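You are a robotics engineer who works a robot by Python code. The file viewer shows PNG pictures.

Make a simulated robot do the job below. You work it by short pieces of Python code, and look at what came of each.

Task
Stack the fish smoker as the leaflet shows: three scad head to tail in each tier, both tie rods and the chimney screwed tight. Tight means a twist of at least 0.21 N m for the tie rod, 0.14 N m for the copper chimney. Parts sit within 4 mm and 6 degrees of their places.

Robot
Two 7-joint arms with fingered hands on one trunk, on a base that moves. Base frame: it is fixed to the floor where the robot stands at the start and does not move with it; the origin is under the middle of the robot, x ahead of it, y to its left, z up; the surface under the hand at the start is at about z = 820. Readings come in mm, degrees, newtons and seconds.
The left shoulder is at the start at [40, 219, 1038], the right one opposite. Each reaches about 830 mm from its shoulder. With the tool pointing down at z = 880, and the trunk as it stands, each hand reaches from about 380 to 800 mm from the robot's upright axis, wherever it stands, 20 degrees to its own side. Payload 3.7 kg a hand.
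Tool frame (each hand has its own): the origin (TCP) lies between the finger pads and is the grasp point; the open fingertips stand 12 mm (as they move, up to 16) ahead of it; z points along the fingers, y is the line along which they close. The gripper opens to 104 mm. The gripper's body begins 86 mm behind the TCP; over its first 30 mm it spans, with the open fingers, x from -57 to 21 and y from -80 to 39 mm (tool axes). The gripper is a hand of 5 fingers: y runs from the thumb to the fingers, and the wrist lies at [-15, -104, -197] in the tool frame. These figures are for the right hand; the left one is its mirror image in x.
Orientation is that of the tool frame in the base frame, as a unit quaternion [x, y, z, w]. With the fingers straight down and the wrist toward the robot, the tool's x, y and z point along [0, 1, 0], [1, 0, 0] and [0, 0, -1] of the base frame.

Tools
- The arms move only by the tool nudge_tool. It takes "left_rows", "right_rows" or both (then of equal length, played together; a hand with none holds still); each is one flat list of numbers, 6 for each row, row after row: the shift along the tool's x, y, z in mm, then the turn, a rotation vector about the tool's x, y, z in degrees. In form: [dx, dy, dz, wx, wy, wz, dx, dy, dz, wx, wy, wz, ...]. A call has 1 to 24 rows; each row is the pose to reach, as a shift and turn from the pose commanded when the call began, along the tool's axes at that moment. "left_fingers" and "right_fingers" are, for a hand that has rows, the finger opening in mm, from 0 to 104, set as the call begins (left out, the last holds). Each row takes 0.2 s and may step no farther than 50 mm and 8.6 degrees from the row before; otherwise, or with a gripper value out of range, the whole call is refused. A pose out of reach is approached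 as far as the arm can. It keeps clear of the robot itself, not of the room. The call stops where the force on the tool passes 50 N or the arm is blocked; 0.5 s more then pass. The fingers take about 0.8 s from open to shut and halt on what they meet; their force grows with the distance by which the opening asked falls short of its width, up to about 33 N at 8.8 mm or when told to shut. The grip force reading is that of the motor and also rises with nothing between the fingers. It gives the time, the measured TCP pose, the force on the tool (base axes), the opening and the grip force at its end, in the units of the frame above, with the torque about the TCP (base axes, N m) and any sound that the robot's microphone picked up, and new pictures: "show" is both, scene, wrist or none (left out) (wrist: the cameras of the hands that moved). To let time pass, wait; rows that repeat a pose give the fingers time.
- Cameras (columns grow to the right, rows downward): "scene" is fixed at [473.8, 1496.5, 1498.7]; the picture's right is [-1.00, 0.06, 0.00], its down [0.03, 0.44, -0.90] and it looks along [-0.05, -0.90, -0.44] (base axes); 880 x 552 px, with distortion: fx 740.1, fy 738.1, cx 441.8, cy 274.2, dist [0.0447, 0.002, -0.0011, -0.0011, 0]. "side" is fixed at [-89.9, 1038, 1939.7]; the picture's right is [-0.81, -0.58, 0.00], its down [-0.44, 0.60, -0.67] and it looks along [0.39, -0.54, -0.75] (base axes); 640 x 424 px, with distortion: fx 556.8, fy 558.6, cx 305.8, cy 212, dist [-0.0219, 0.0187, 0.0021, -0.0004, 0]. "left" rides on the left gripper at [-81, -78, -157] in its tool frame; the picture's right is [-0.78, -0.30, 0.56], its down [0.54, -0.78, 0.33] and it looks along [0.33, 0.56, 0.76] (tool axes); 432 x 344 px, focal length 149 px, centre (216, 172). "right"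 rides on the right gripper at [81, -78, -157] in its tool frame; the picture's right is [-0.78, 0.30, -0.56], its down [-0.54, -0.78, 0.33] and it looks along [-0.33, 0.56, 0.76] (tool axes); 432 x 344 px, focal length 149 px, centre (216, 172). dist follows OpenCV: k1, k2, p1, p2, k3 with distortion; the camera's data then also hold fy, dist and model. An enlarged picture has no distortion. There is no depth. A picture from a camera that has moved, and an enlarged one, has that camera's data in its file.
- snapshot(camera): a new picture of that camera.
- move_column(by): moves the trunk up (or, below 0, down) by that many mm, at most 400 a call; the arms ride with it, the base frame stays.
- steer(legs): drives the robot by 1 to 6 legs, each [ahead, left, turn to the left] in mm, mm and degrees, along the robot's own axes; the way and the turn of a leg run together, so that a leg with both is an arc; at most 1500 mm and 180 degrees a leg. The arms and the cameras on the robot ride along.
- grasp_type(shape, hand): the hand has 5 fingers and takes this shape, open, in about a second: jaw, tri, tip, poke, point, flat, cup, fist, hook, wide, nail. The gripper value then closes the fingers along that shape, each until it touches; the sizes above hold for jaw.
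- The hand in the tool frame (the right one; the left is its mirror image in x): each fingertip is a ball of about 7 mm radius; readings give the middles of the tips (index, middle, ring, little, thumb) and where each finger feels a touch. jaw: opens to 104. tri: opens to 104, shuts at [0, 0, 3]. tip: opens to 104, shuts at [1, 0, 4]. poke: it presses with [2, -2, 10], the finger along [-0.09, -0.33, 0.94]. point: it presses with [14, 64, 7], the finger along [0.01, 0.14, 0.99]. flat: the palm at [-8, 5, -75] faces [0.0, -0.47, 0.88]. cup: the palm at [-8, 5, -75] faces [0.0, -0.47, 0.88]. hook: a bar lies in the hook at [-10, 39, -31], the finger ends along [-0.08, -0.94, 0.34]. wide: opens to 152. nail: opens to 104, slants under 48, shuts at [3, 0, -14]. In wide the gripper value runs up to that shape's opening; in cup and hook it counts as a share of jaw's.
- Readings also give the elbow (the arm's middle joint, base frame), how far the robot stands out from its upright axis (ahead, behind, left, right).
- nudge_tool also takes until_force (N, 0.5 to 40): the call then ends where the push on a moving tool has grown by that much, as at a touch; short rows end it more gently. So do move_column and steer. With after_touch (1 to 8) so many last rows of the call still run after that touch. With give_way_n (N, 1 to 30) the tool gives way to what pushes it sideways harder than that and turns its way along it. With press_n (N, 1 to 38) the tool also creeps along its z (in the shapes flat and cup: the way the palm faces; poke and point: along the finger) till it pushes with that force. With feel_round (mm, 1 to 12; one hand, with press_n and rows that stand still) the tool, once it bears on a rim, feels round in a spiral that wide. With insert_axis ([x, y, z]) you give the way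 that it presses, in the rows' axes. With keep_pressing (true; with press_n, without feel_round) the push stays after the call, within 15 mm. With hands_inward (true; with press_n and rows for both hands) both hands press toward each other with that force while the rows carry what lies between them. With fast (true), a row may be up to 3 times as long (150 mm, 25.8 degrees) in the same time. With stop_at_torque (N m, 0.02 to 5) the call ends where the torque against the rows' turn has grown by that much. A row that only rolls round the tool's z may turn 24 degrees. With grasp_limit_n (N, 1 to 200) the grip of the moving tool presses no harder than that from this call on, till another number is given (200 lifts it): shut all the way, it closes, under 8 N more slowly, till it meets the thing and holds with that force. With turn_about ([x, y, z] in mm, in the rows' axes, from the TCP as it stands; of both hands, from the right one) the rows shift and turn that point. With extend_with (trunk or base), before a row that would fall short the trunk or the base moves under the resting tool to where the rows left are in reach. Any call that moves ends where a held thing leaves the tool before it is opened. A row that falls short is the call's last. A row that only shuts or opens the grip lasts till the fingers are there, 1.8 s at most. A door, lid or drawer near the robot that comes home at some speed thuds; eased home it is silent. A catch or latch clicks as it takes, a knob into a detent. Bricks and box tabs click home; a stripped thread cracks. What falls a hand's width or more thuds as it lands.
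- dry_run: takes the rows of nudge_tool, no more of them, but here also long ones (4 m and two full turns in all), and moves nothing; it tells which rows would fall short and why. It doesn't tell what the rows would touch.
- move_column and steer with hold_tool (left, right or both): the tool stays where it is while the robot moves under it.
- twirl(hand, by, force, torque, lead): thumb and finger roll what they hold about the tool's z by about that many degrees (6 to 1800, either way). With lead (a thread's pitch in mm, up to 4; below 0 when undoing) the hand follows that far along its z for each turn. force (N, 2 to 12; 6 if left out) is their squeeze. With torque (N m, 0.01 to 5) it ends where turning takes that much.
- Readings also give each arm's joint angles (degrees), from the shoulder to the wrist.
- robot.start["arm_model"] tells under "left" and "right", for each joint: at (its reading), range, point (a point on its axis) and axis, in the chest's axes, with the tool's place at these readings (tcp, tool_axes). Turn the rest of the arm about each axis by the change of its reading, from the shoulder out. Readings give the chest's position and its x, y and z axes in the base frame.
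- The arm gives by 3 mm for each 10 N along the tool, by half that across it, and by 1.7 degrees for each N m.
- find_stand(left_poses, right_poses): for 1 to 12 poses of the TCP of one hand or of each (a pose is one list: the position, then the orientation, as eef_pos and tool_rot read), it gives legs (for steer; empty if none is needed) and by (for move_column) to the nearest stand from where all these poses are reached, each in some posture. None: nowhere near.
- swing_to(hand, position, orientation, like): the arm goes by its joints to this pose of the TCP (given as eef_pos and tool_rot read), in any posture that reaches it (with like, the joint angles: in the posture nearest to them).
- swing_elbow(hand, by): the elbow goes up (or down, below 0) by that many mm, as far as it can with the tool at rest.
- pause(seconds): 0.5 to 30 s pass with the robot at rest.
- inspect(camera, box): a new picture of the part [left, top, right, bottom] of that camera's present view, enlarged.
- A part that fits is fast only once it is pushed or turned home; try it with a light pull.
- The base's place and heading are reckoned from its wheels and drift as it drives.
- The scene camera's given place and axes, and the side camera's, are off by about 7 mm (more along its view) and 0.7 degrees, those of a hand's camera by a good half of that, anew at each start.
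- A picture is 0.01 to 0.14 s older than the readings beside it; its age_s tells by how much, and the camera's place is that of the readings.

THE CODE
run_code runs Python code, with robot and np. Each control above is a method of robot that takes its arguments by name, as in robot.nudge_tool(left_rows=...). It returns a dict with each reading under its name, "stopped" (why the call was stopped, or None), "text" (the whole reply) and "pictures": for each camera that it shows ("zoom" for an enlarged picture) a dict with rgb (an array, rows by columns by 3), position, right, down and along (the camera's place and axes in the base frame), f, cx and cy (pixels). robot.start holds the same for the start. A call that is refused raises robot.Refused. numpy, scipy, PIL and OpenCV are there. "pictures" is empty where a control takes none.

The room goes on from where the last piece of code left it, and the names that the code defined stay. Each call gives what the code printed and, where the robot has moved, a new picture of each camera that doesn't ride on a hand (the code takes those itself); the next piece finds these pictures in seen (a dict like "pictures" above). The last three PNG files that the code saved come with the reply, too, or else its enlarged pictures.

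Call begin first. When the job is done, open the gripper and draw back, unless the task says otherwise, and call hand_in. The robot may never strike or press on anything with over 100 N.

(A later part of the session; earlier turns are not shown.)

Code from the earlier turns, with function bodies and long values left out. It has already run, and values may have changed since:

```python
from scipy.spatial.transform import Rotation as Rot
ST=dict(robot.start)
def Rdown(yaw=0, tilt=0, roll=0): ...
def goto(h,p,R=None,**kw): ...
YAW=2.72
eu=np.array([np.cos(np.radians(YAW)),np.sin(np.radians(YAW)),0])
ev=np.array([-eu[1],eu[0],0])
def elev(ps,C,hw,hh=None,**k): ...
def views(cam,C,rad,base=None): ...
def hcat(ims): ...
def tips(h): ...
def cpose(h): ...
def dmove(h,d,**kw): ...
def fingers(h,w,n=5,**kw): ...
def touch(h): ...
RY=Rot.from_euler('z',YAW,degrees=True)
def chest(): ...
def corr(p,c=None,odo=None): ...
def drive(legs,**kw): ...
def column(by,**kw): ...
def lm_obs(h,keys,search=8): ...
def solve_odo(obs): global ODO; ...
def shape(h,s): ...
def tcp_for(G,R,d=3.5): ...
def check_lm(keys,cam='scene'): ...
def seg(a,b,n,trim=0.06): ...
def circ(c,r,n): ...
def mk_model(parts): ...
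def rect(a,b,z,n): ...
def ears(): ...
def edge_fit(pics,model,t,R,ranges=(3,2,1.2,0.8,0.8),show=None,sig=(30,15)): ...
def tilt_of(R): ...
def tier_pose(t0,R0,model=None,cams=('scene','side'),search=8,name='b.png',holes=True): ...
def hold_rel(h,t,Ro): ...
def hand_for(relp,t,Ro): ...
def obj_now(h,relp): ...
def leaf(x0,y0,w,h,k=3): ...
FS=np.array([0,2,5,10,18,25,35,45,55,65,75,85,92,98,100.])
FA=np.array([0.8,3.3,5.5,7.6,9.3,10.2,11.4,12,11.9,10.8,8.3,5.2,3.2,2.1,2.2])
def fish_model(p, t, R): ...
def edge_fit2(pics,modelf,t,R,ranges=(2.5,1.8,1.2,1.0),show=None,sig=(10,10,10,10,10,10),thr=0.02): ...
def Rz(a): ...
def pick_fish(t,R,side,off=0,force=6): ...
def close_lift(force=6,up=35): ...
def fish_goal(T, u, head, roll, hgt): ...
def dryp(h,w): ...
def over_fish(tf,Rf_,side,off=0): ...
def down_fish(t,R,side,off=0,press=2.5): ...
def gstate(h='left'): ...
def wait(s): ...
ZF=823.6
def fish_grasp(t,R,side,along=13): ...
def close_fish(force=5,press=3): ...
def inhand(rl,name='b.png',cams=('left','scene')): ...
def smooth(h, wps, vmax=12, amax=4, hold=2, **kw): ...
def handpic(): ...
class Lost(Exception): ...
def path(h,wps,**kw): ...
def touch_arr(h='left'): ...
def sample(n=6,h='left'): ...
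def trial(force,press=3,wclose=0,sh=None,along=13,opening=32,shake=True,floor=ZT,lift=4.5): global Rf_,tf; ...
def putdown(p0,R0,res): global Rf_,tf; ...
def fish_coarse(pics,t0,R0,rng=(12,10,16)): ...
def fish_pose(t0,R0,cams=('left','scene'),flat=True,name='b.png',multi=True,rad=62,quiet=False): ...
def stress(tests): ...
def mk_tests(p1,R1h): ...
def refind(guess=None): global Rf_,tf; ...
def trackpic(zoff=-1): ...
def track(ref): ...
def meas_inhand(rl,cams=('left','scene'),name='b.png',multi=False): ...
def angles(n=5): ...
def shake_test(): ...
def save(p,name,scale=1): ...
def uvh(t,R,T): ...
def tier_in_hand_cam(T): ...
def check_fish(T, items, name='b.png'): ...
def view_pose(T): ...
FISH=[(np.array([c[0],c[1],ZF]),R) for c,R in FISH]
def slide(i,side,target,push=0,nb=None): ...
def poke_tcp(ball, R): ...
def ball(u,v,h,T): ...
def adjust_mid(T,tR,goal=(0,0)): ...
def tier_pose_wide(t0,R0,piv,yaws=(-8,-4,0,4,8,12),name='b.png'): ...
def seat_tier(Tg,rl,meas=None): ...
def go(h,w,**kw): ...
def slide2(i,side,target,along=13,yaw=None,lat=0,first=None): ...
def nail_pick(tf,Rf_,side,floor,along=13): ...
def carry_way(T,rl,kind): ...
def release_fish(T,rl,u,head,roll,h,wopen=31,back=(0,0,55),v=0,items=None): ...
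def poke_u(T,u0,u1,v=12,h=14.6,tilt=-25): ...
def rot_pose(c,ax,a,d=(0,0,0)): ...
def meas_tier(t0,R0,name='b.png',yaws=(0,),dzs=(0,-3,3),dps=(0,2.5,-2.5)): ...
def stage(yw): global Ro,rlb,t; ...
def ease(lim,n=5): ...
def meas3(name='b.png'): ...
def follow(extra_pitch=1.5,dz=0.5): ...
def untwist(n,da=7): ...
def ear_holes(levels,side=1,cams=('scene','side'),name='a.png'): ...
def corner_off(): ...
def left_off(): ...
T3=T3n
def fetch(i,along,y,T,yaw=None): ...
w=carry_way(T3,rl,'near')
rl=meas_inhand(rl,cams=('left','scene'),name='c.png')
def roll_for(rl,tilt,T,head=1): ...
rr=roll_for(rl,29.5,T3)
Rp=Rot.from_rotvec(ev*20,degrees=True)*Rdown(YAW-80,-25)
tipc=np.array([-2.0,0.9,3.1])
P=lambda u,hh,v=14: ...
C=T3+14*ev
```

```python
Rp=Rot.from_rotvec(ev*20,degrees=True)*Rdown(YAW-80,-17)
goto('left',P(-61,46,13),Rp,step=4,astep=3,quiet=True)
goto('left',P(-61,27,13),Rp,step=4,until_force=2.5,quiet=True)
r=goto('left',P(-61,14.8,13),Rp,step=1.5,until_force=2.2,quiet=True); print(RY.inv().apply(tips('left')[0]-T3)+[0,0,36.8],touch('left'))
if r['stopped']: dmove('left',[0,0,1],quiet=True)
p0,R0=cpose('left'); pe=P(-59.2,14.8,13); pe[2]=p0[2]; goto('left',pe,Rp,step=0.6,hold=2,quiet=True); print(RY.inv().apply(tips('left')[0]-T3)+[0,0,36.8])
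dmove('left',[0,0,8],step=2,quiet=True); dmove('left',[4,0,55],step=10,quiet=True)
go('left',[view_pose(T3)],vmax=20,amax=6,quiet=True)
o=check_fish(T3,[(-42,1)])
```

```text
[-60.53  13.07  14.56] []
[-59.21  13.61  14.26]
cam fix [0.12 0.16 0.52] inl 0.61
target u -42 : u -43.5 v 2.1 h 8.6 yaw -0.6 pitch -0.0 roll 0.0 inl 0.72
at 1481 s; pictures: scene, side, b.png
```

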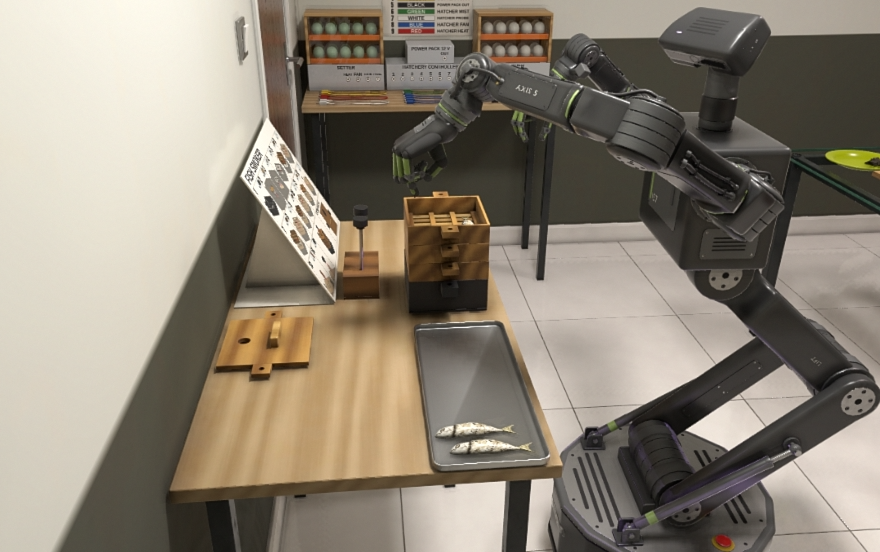

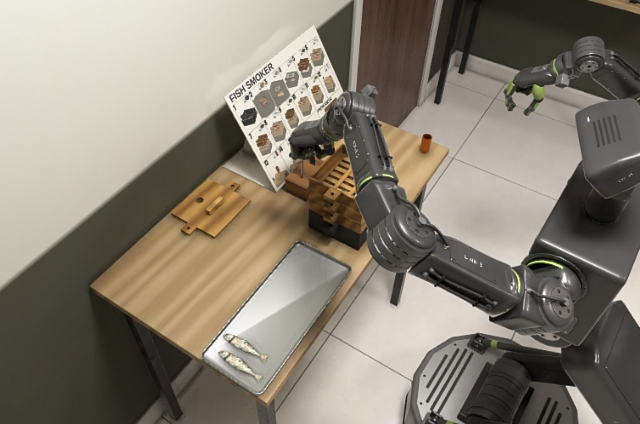

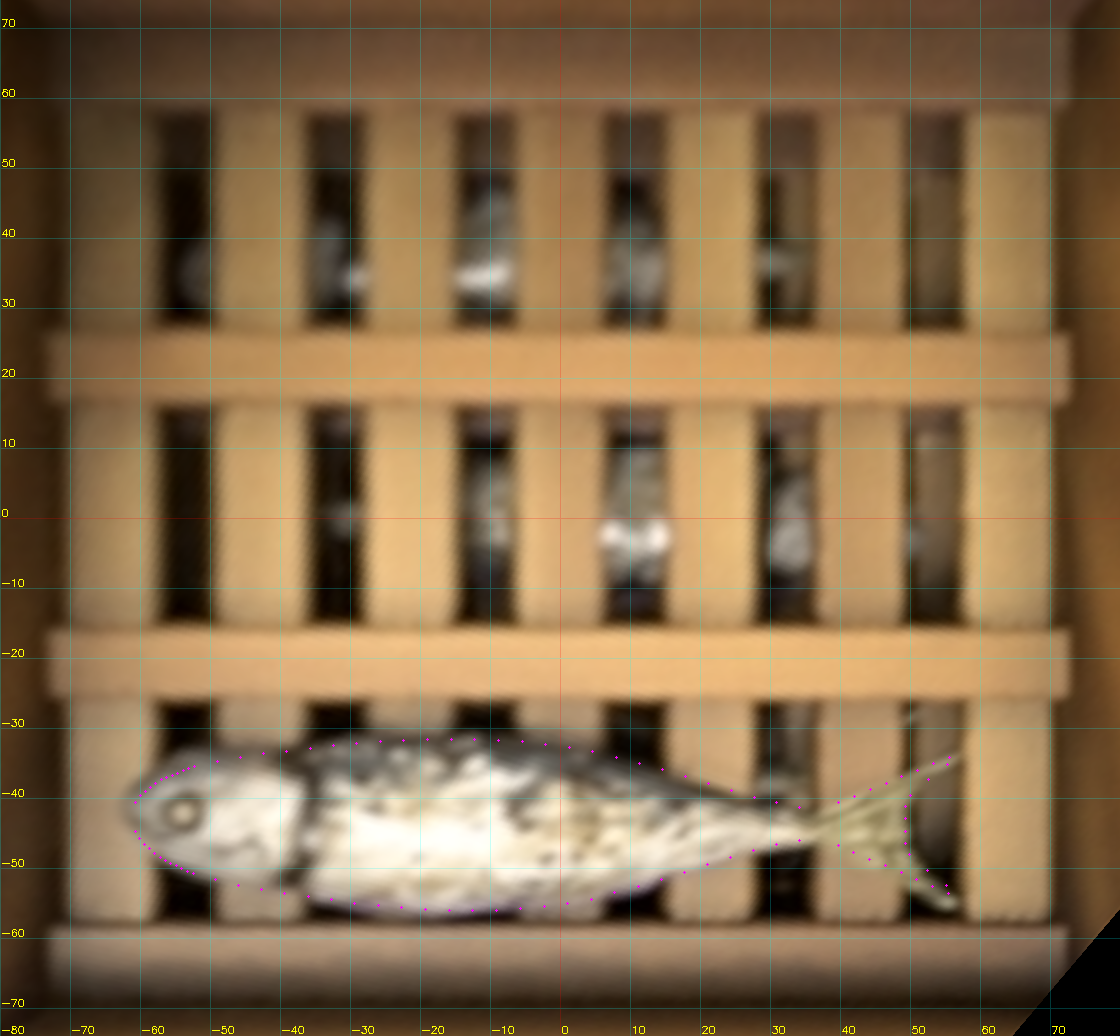

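```python
def drag_v(T,u,v,dv,du=0):
    global Rp
    Rp=Rot.from_rotvec(ev*12,degrees=True)*Rdown(YAW-80,-10)
    P=lambda u,hh,v: ball(u,v,hh,T)-Rp.apply(tipc)
    go('left',[(P(u+5,90,v),Rp),(P(u,46,v),Rp)],vmax=18,amax=6,quiet=True)
    goto('left',P(u,27,v),Rp,step=4,until_force=2.5,quiet=True)
    r=goto('left',P(u,18,v),Rp,step=0.7,until_force=1.6,quiet=True); wait(0.5); print(RY.inv().apply(tips('left')[0]-T)+[0,0,36.8],touch('left'),ST['left_mean force'])
    dmove('left',dv*ev+du*eu+[0,0,-0.3],step=0.5,hold=3,quiet=True); print(RY.inv().apply(tips('left')[0]-T)+[0,0,36.8],touch('left'),ST['left_mean force'])
    dmove('left',[0,0,6],step=2,quiet=True); dmove('left',[4,0,55],step=10,quiet=True)
    go('left',[view_pose(T)],vmax=20,amax=6,quiet=True)
drag_v(T3,-43.4,34,-2.3)
o=check_fish(T3,[(-42,1)])
```

```text
> stopped in row 12 (left hand): the force on the tool changed by as much as was asked; the commanded pose now lies on the row's line, as far along as the tool got
STOPPED: stopped in row 12 (left hand): the force on the tool changed by as much as was asked; the commanded pose now lies on the row's line, as far along as the tool got
[-43.71  34.47  20.88] [] [-0.22, 0.01, -0.08]
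[-44.36  33.3   21.98] ['left_touch: [[-0.9, 2.2, 9.5], -, -, -, -]'] [-0.09, 0.28, 0.65]
cam fix [-0.31 -0.5   1.12] inl 0.70
target u -42 : u -43.8 v 0.9 h 8.6 yaw 0.1 pitch -0.0 roll 0.0 inl 0.78
at 1499 s; pictures: scene, side, b.png
```

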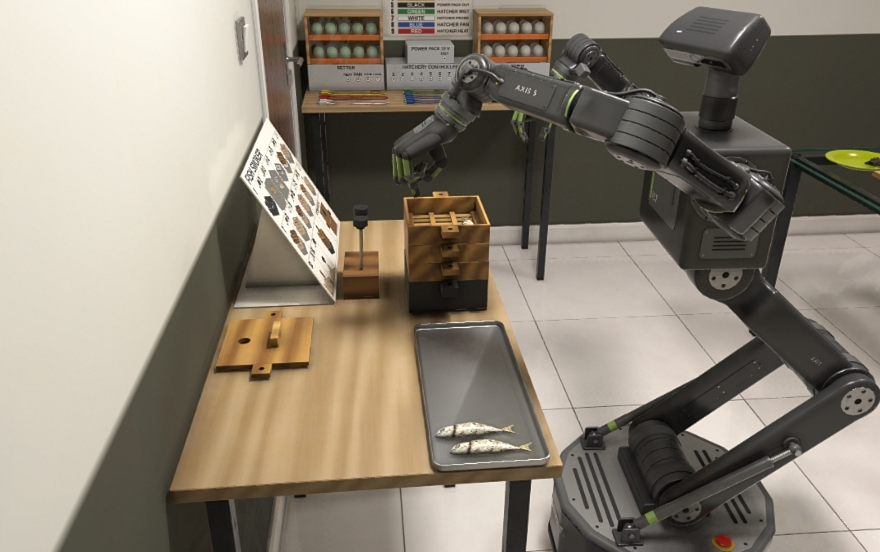

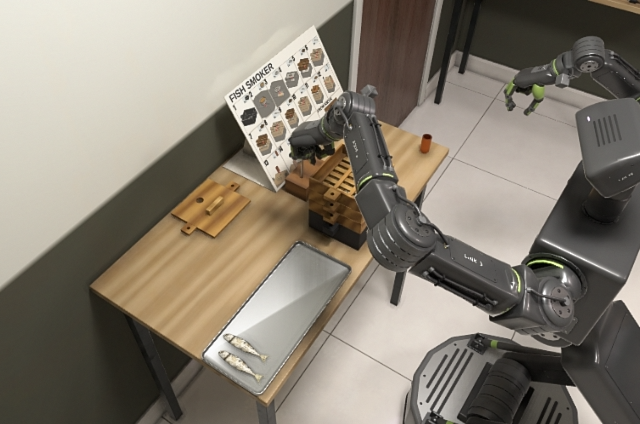

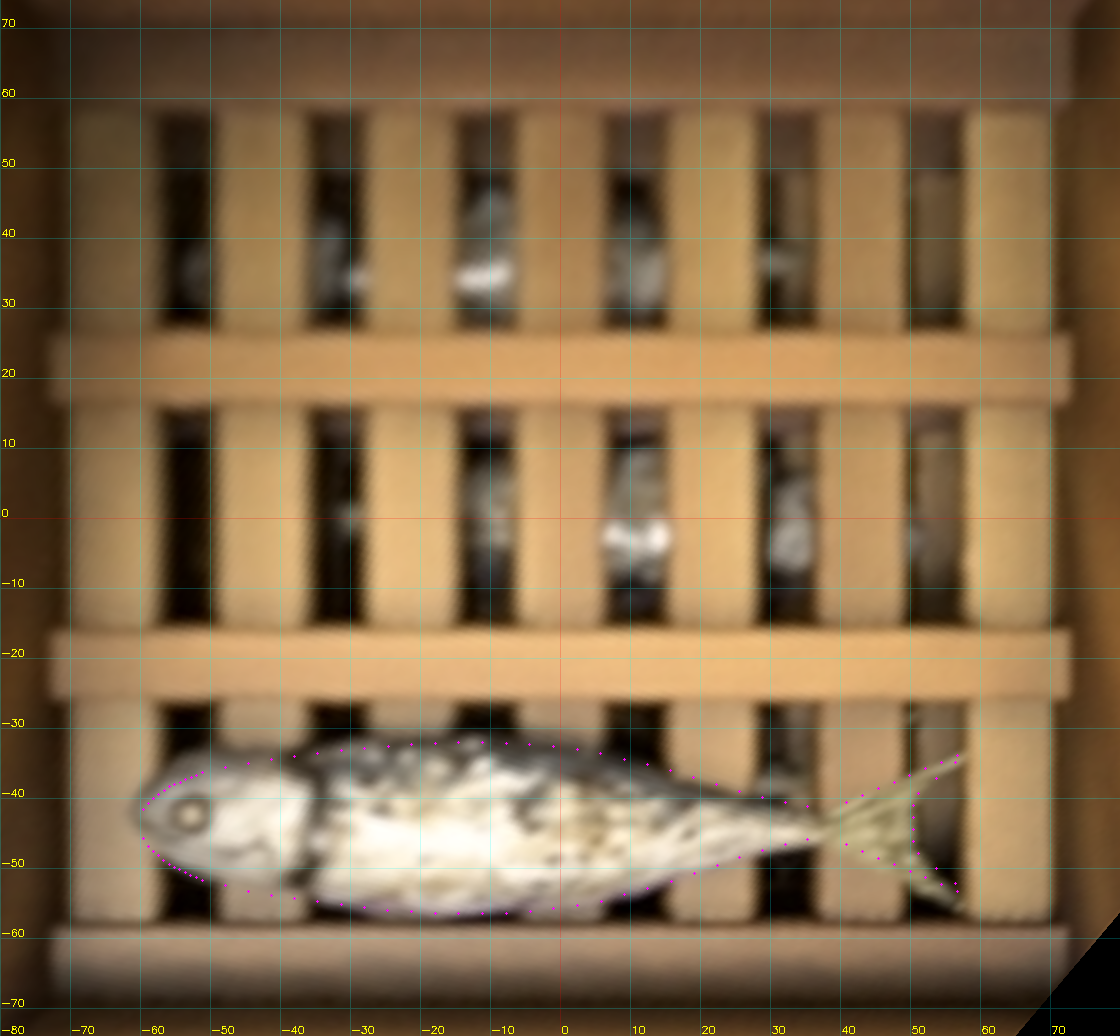

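```python
fetch(7,-14,560,T3)
shape('left','nail'); fingers('left',33)
a,rl=nail_pick(*FISH[7],-1,ZF); shake_test(); rl=meas_inhand(rl)
w=carry_way(T3,rl,'far'); print(dryp('left',w+[hand_for(rl,*fish_goal(T3,35.5,1,-30,25))]))
```

```text
Traceback (most recent call last):
  File "code158", line 1, in <module>
    fetch(7,-14,560,T3)
    ~~~~~^^^^^^^^^^^^^^
  File "code153", line 4, in fetch
    go('left',[(np.array([440,400,T[2]+55]),Rdown(-35)),(np.array([390,500,950.]),Rdown(-70)),(np.array([370,tf[1]-10,905.]),Rdown(-82))],vmax=28,amax=7,quiet=True)
    ~~^^^^^^^^^^^^^^^^^^^^^^^^^^^^^^^^^^^^^^^^^^^^^^^^^^^^^^^^^^^^^^^^^^^^^^^^^^^^^^^^^^^^^^^^^^^^^^^^^^^^^^^^^^^^^^^^^^^^^^^^^^^^^^^^^^^^^^^^^^^^^^^^^^^^^^^^^^^^^^
  File "code115", line 4, in go
    if 'every row' not in s: raise Lost(s)
                             ^^^^^^^^^^^^^
Lost: left hand would fall short: row 3 (row 3: joint 4 at its end (1 is at the shoulder); short by 9.0 mm and 1.0 degrees; no clear posture reaches the last pose from here; it does with the base 100.0 mm ahead and 0.0 to the left; it does with the tool turned by [12.0, -9.0, 0.0] degrees about the base axes; with extend_with the robot looks for a place from which the rows are in reach)
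at 1499 s; pictures: scene, side
```

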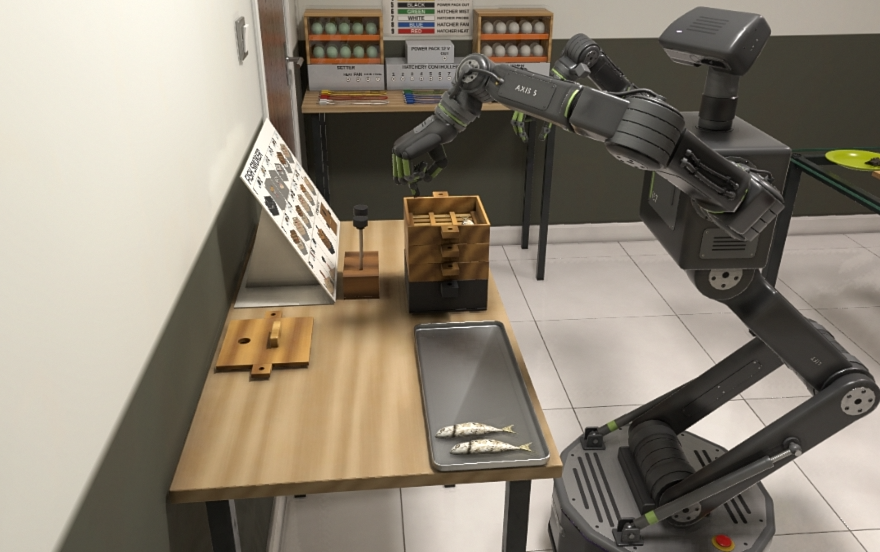

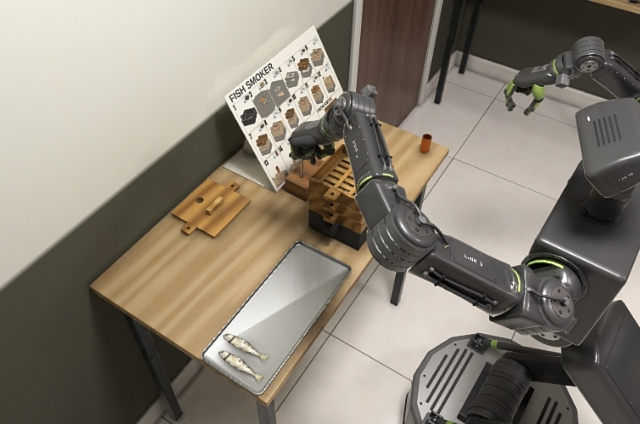

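```python
drive([[90,0,0]],hold_tool='left')
o,i=lm_obs('left',['tL','tR','lL','lR','lC']); print([x[1] for x in i]); solve_odo(o)
goto('left',*view_pose(T3),quiet=True)
pic,tt,RR,inl=tier_in_hand_cam(T3); print(tt-T3,inl)
for i in (7,8):
    pg,Rh=fish_grasp(*FISH[i],-1,-10); print(dryp('left',[(np.array([440,400,1056.]),Rdown(-35)),(np.array([390,500,950.]),Rdown(-70)),(pg+[0,0,60],Rh),(pg,Rh)]))
```

```text
None [-60.9, 113.8, 0.1] [-56.2, 115.8, 1063.6]
['tL 0.94', 'tR 0.85', 'lL 0.25', 'lR 0.88', 'lC 0.83']
ODO [-1.29  3.43 -0.03  0.02] rms 0.04580930578767585 ['tL', 'tR', 'lR', 'lC']
[ 0.17 -0.04  0.36] 0.6694915254237288
every row is in reach
every row is in reach
at 1502 s; pictures: scene, side, 2479_zoom.png, 2480_zoom.png, 2483_zoom.png
```

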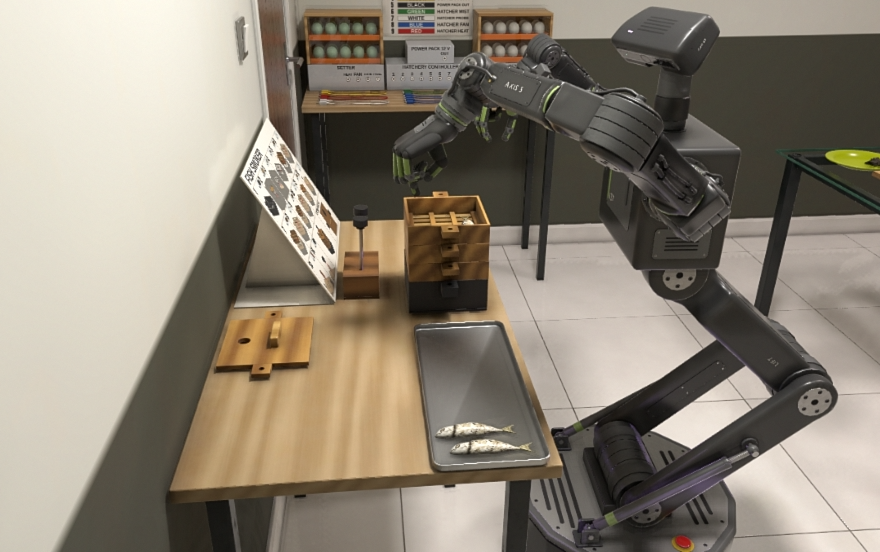

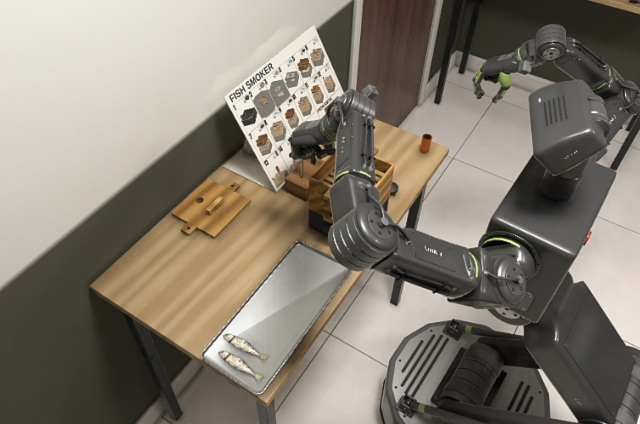

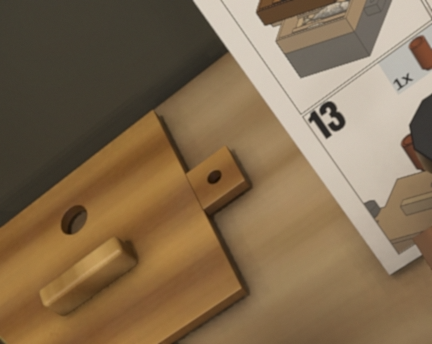

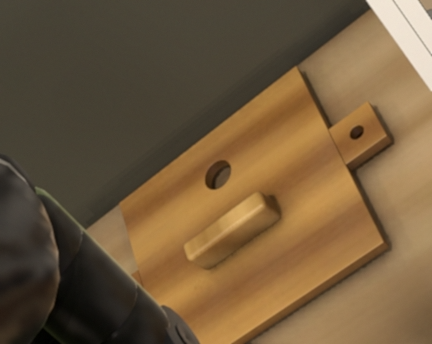

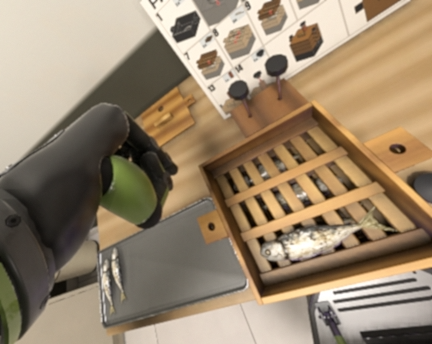

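```python
fetch(7,-14,540,T3)
shape('left','nail'); fingers('left',33)
a,rl=nail_pick(*FISH[7],-1,ZF); shake_test(); rl=meas_inhand(rl)
w=carry_way(T3,rl,'far'); print(dryp('left',w+[hand_for(rl,*fish_goal(T3,35.5,1,-30,25))]))
```

```text
fish [370.61 631.67 823.6 ] yaw,pitch,roll [ 6.19 -0.   -0.  ] inl 0.74
  > stopped in row 12 (left hand): the force on the tool changed by as much as was asked; the commanded pose now lies on the row's line, as far along as the tool got
STOPPED: stopped in row 12 (left hand): the force on the tool changed by as much as was asked; the commanded pose now lies on the row's line, as far along as the tool got
down [355.71 630.34 836.97] t=1516.1 w=23.6 gf=0.0 [-0.1, 18.2, 4.1] [-0.4, -19.1, 2.9] []
t=1518.5 w=13.4 gf=2.5 [-1.1, 9.2, 2.9] [0.4, -13.9, 1.8] ['left_touch: [[0.0, 6.3, 8.0], -, -, -, [0.9, -10.4, 7.0]]']
fish [368.37 543.97 823.6 ] yaw,pitch,roll [ 6.97  0.   -0.  ] inl 0.69
fish [368.66 543.83 823.6 ] yaw,pitch,roll [ 7.77 -0.   -0.  ] inl 0.77
  > stopped in row 11 (left hand): the force on the tool changed by as much as was asked; the commanded pose now lies on the row's line, as far along as the tool got
STOPPED: stopped in row 11 (left hand): the force on the tool changed by as much as was asked; the commanded pose now lies on the row's line, as far along as the tool got
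[383.94 544.85 816.87] t=1535.6 w=33.4 gf=0.0 [-2.1, 24.1, -13.7] [-1.6, -23.9, -15.1] ['left_touch: [[-6.0, 19.8, -7.1], -, -, -, -]']
[384.34 544.85 816.47] t=1538.4 w=19.6 gf=5.4 [-3.1, 15.8, -14.1] [-1.8, -19.3, -15.0] ['left_touch: [[-4.4, 12.5, -10.9], -, -, -, [-2.0, -13.4, -15.4]]']
contact angles [12.87  7.9 ] span 24.76 w 19.3 gf 4.8
contact angles [5.23 5.62] span 25.4 w 19.7 gf 5.2
fish [368.75 545.37 828.32] yaw,pitch,roll [ 5.93 -0.59  0.86] inl 0.66
 in hand [-15.34  -2.1   -6.66] [ 0.63 -0.47 -2.17]
every row is in reach
at 1546 s; pictures: scene, side, c.png, b.png
```

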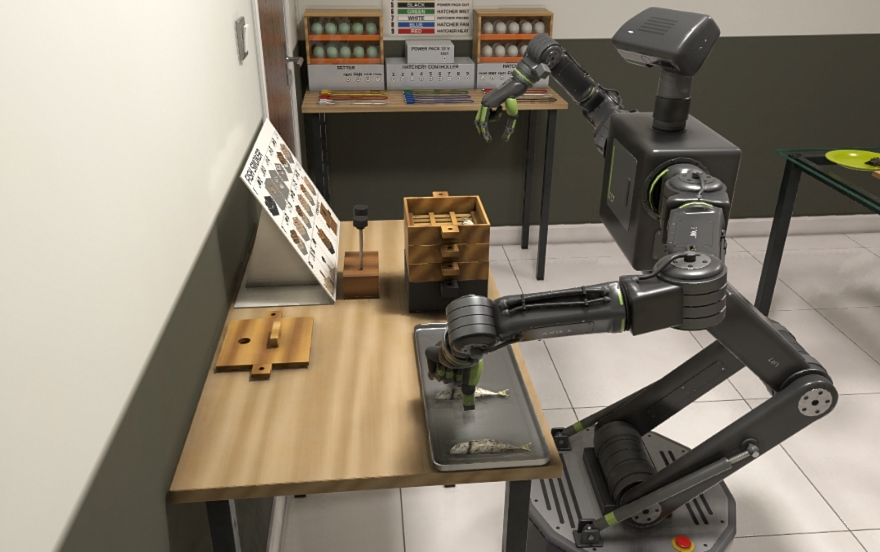

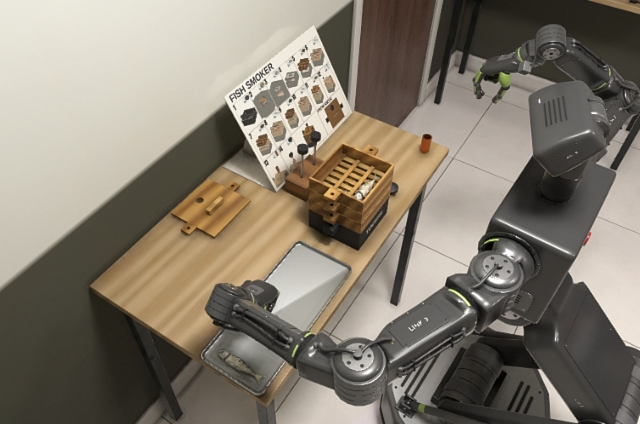

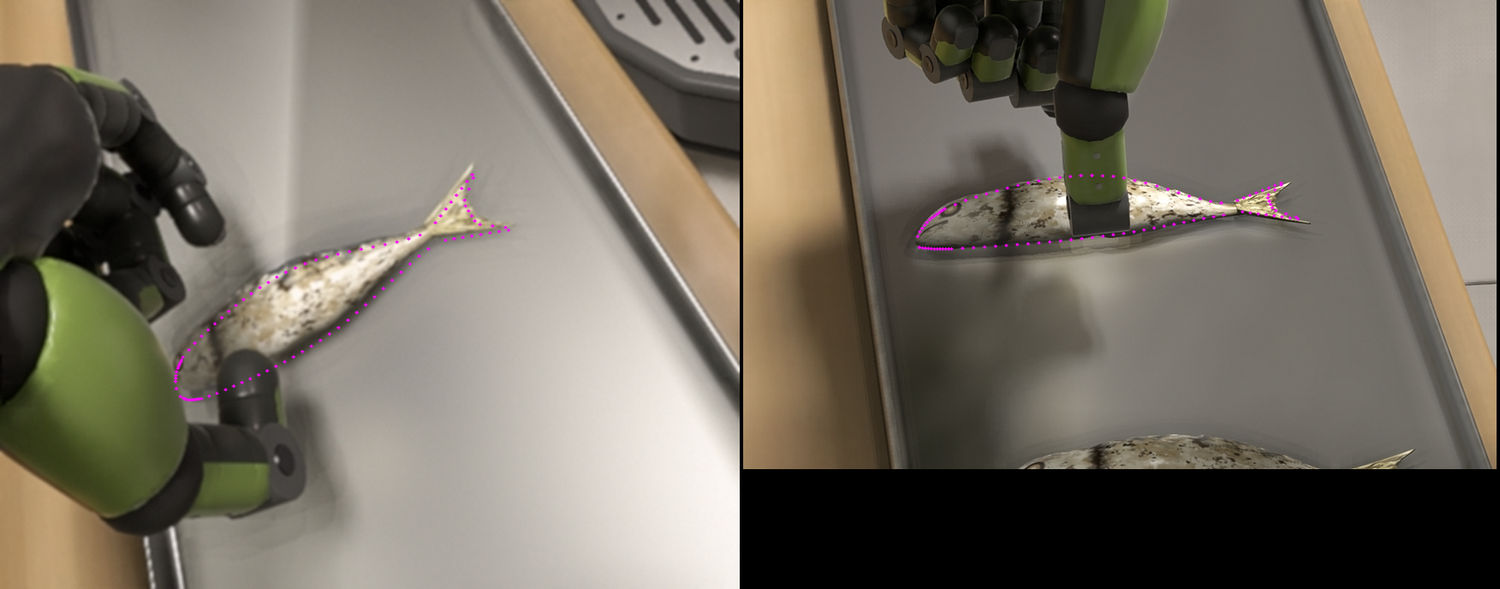

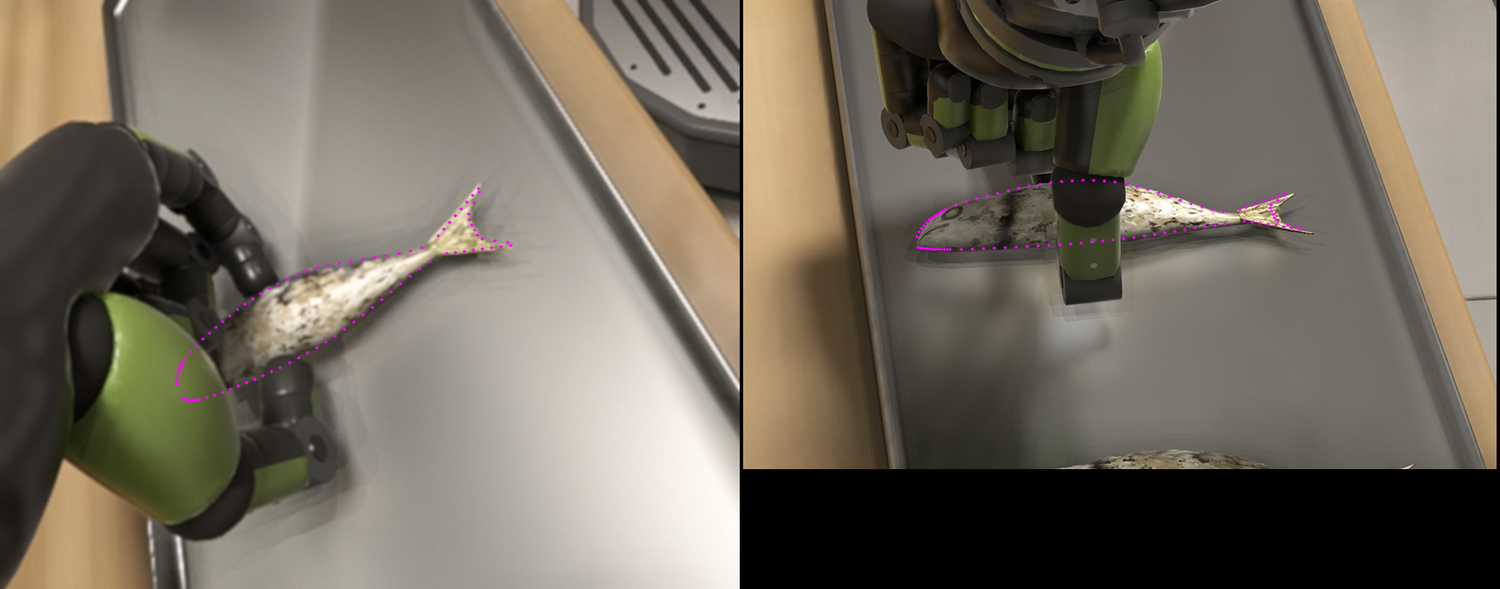

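```python
rl=(np.array([-15.8,-1.0,-6.4]),rl[1]); w=carry_way(T3,rl,'far'); go('left',w,vmax=16,amax=4); print(gstate())
rl=meas_inhand(rl,cams=('left','scene','side'),name='c.png'); print(uvh(*obj_now('left',rl),T3))
rr=roll_for(rl,-29.5,T3); print(rr); assert abs(rr+29)<9
goto('left',*hand_for(rl,*fish_goal(T3,36.5,1,rr,50)),step=4,astep=2,quiet=True)
o=release_fish(T3,rl,36.5,1,rr,27.3,back=(-6,0,55),v=-0.7,items=[(-42,1),(42,1)])
```

```text
left p=[ 431.15  200.67 1004.87] yaw=5.1 z=[0.513, 0.01, -0.859] F=[0.7, 0.6, -1.1] T=[-0.01, -0.02, -0.01] w=20.3 gf=5.0 q=[127, 30, -115, 130, 44, -83, 114]
t=1557.3 w=20.3 gf=5.0 [-2.2, 15.9, -13.5] [-2.5, -17.9, -14.6] ['left_touch: [[-2.9, 11.2, -13.3], -, -, -, [-1.1, -12.9, -14.2]]']
fish [ 428.11  186.49 1009.26] yaw,pitch,roll [ 90.1    0.43 -29.92] inl 0.64
 in hand [-14.57  -1.85  -6.38] [ 0.82  1.1  -4.18]
u 31.9 v 1.2 h 51.8 yaw -2.6 pitch 0.4 roll -29.9
-28.725879611467708
u 36.3 v -0.4 h 27.3 yaw 0.0 pitch 0.0 roll -28.6 t=1561.5 w=19.5 gf=5.1 [-2.2, 15.9, -13.5] [-2.0, -18.5, -15.1] ['left_touch: [[-2.8, 11.4, -12.8], -, -, -, [-2.0, -12.2, -14.0]]']
left p=[434.85 201.17 979.77] yaw=7.5 z=[0.487, 0.043, -0.873] F=[0.5, -0.2, -0.1] T=[0.04, -0.02, -0.01] w=30.9 gf=0.1 q=[125, 26, -117, 128, 44, -85, 117]
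cam fix [ 0.58 -0.51 -0.4 ] inl 0.67
target u -42 : u -44.0 v 1.7 h 8.6 yaw -0.8 pitch 0.0 roll 0.0 inl 0.75
target u 42 : u 40.1 v 1.2 h 8.6 yaw 0.7 pitch 0.0 roll -0.0 inl 0.84
at 1568 s; pictures: scene, side, c.png, a.png, b.png
```

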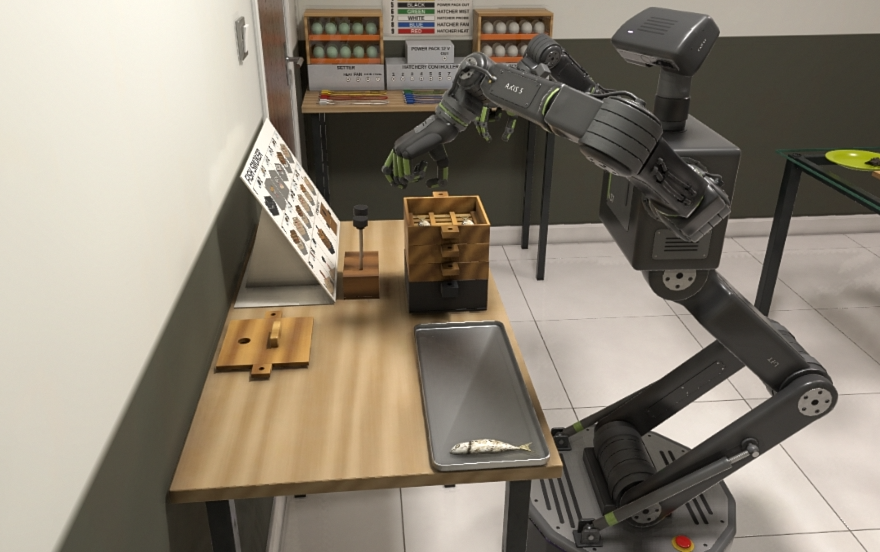

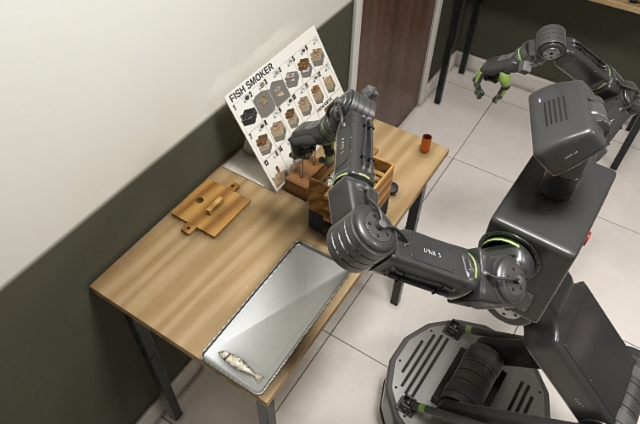

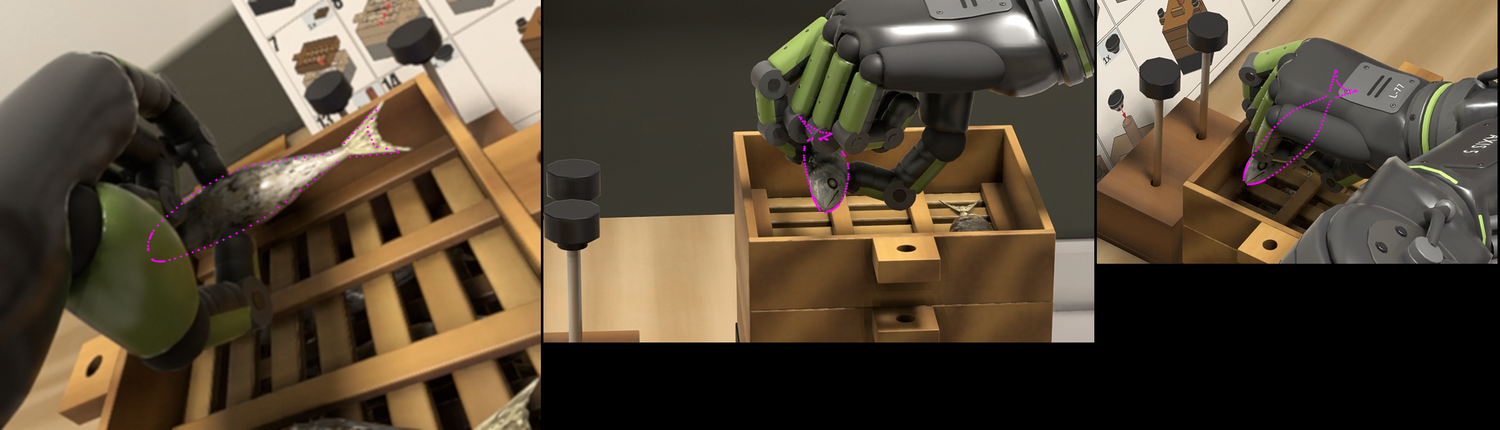

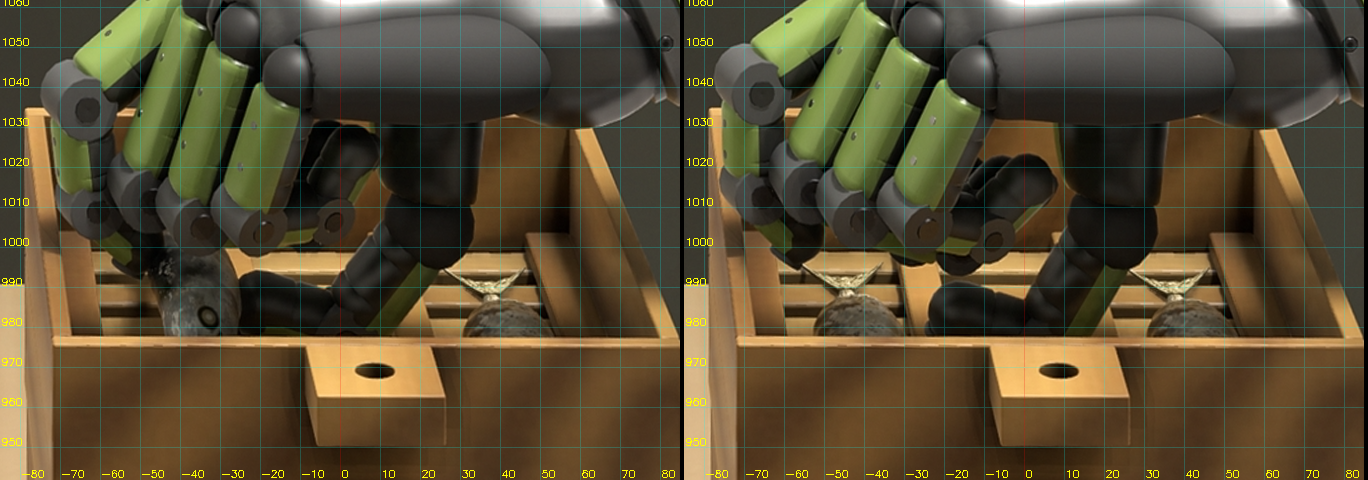

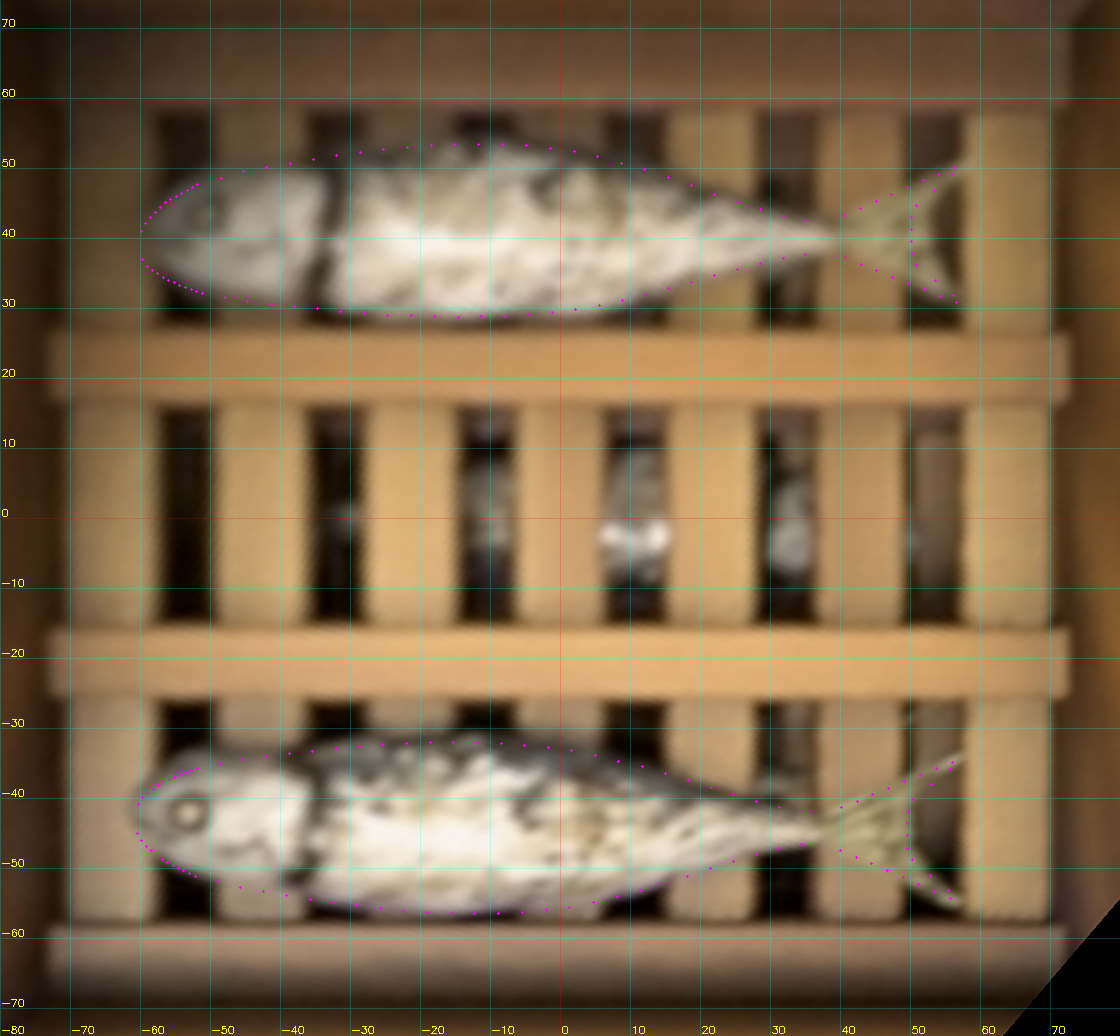

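```python
poke_u(T3,19.5,24.7,v=14,h=14.2)
def poke_near(T,u1,v=13):
    Rp=Rot.from_rotvec(ev*20,degrees=True)*Rdown(YAW-80,-17); P=lambda u,hh: ball(u,v,hh,T)-Rp.apply(tipc)
    go('left',[(P(-50,90),Rp),(P(-61,46),Rp)],vmax=18,amax=6,quiet=True)
    goto('left',P(-61,27),Rp,step=4,until_force=2.5,quiet=True)
    r=goto('left',P(-61,14.6),Rp,step=1.5,until_force=2.2,quiet=True)
    if r['stopped']: dmove('left',[0,0,1],quiet=True)
    p0,R0=cpose('left'); pe=P(u1,14.6); pe[2]=p0[2]; goto('left',pe,Rp,step=0.6,hold=2,quiet=True); print(RY.inv().apply(tips('left')[0]-T)+[0,0,36.8])
    dmove('left',[0,0,8],step=2,quiet=True); dmove('left',[4,0,55],step=10,quiet=True)
    go('left',[view_pose(T)],vmax=20,amax=6,quiet=True)
poke_near(T3,-57.6)
o=check_fish(T3,[(-42,1),(42,1)])
```

```text
tip [-2.0, -0.9, 3.0]
[17.61 14.37 14.54]
[23.49 13.79 13.64]
[-58.1   14.63  14.98]
cam fix [-0.11 -0.3   0.14] inl 0.66
target u -42 : u -42.0 v 1.3 h 8.6 yaw 0.3 pitch -0.0 roll -0.0 inl 0.79
target u 42 : u 41.9 v 0.4 h 8.6 yaw 0.4 pitch 0.0 roll -0.0 inl 0.80
at 1600 s; pictures: scene, side, a.png, b.png
```

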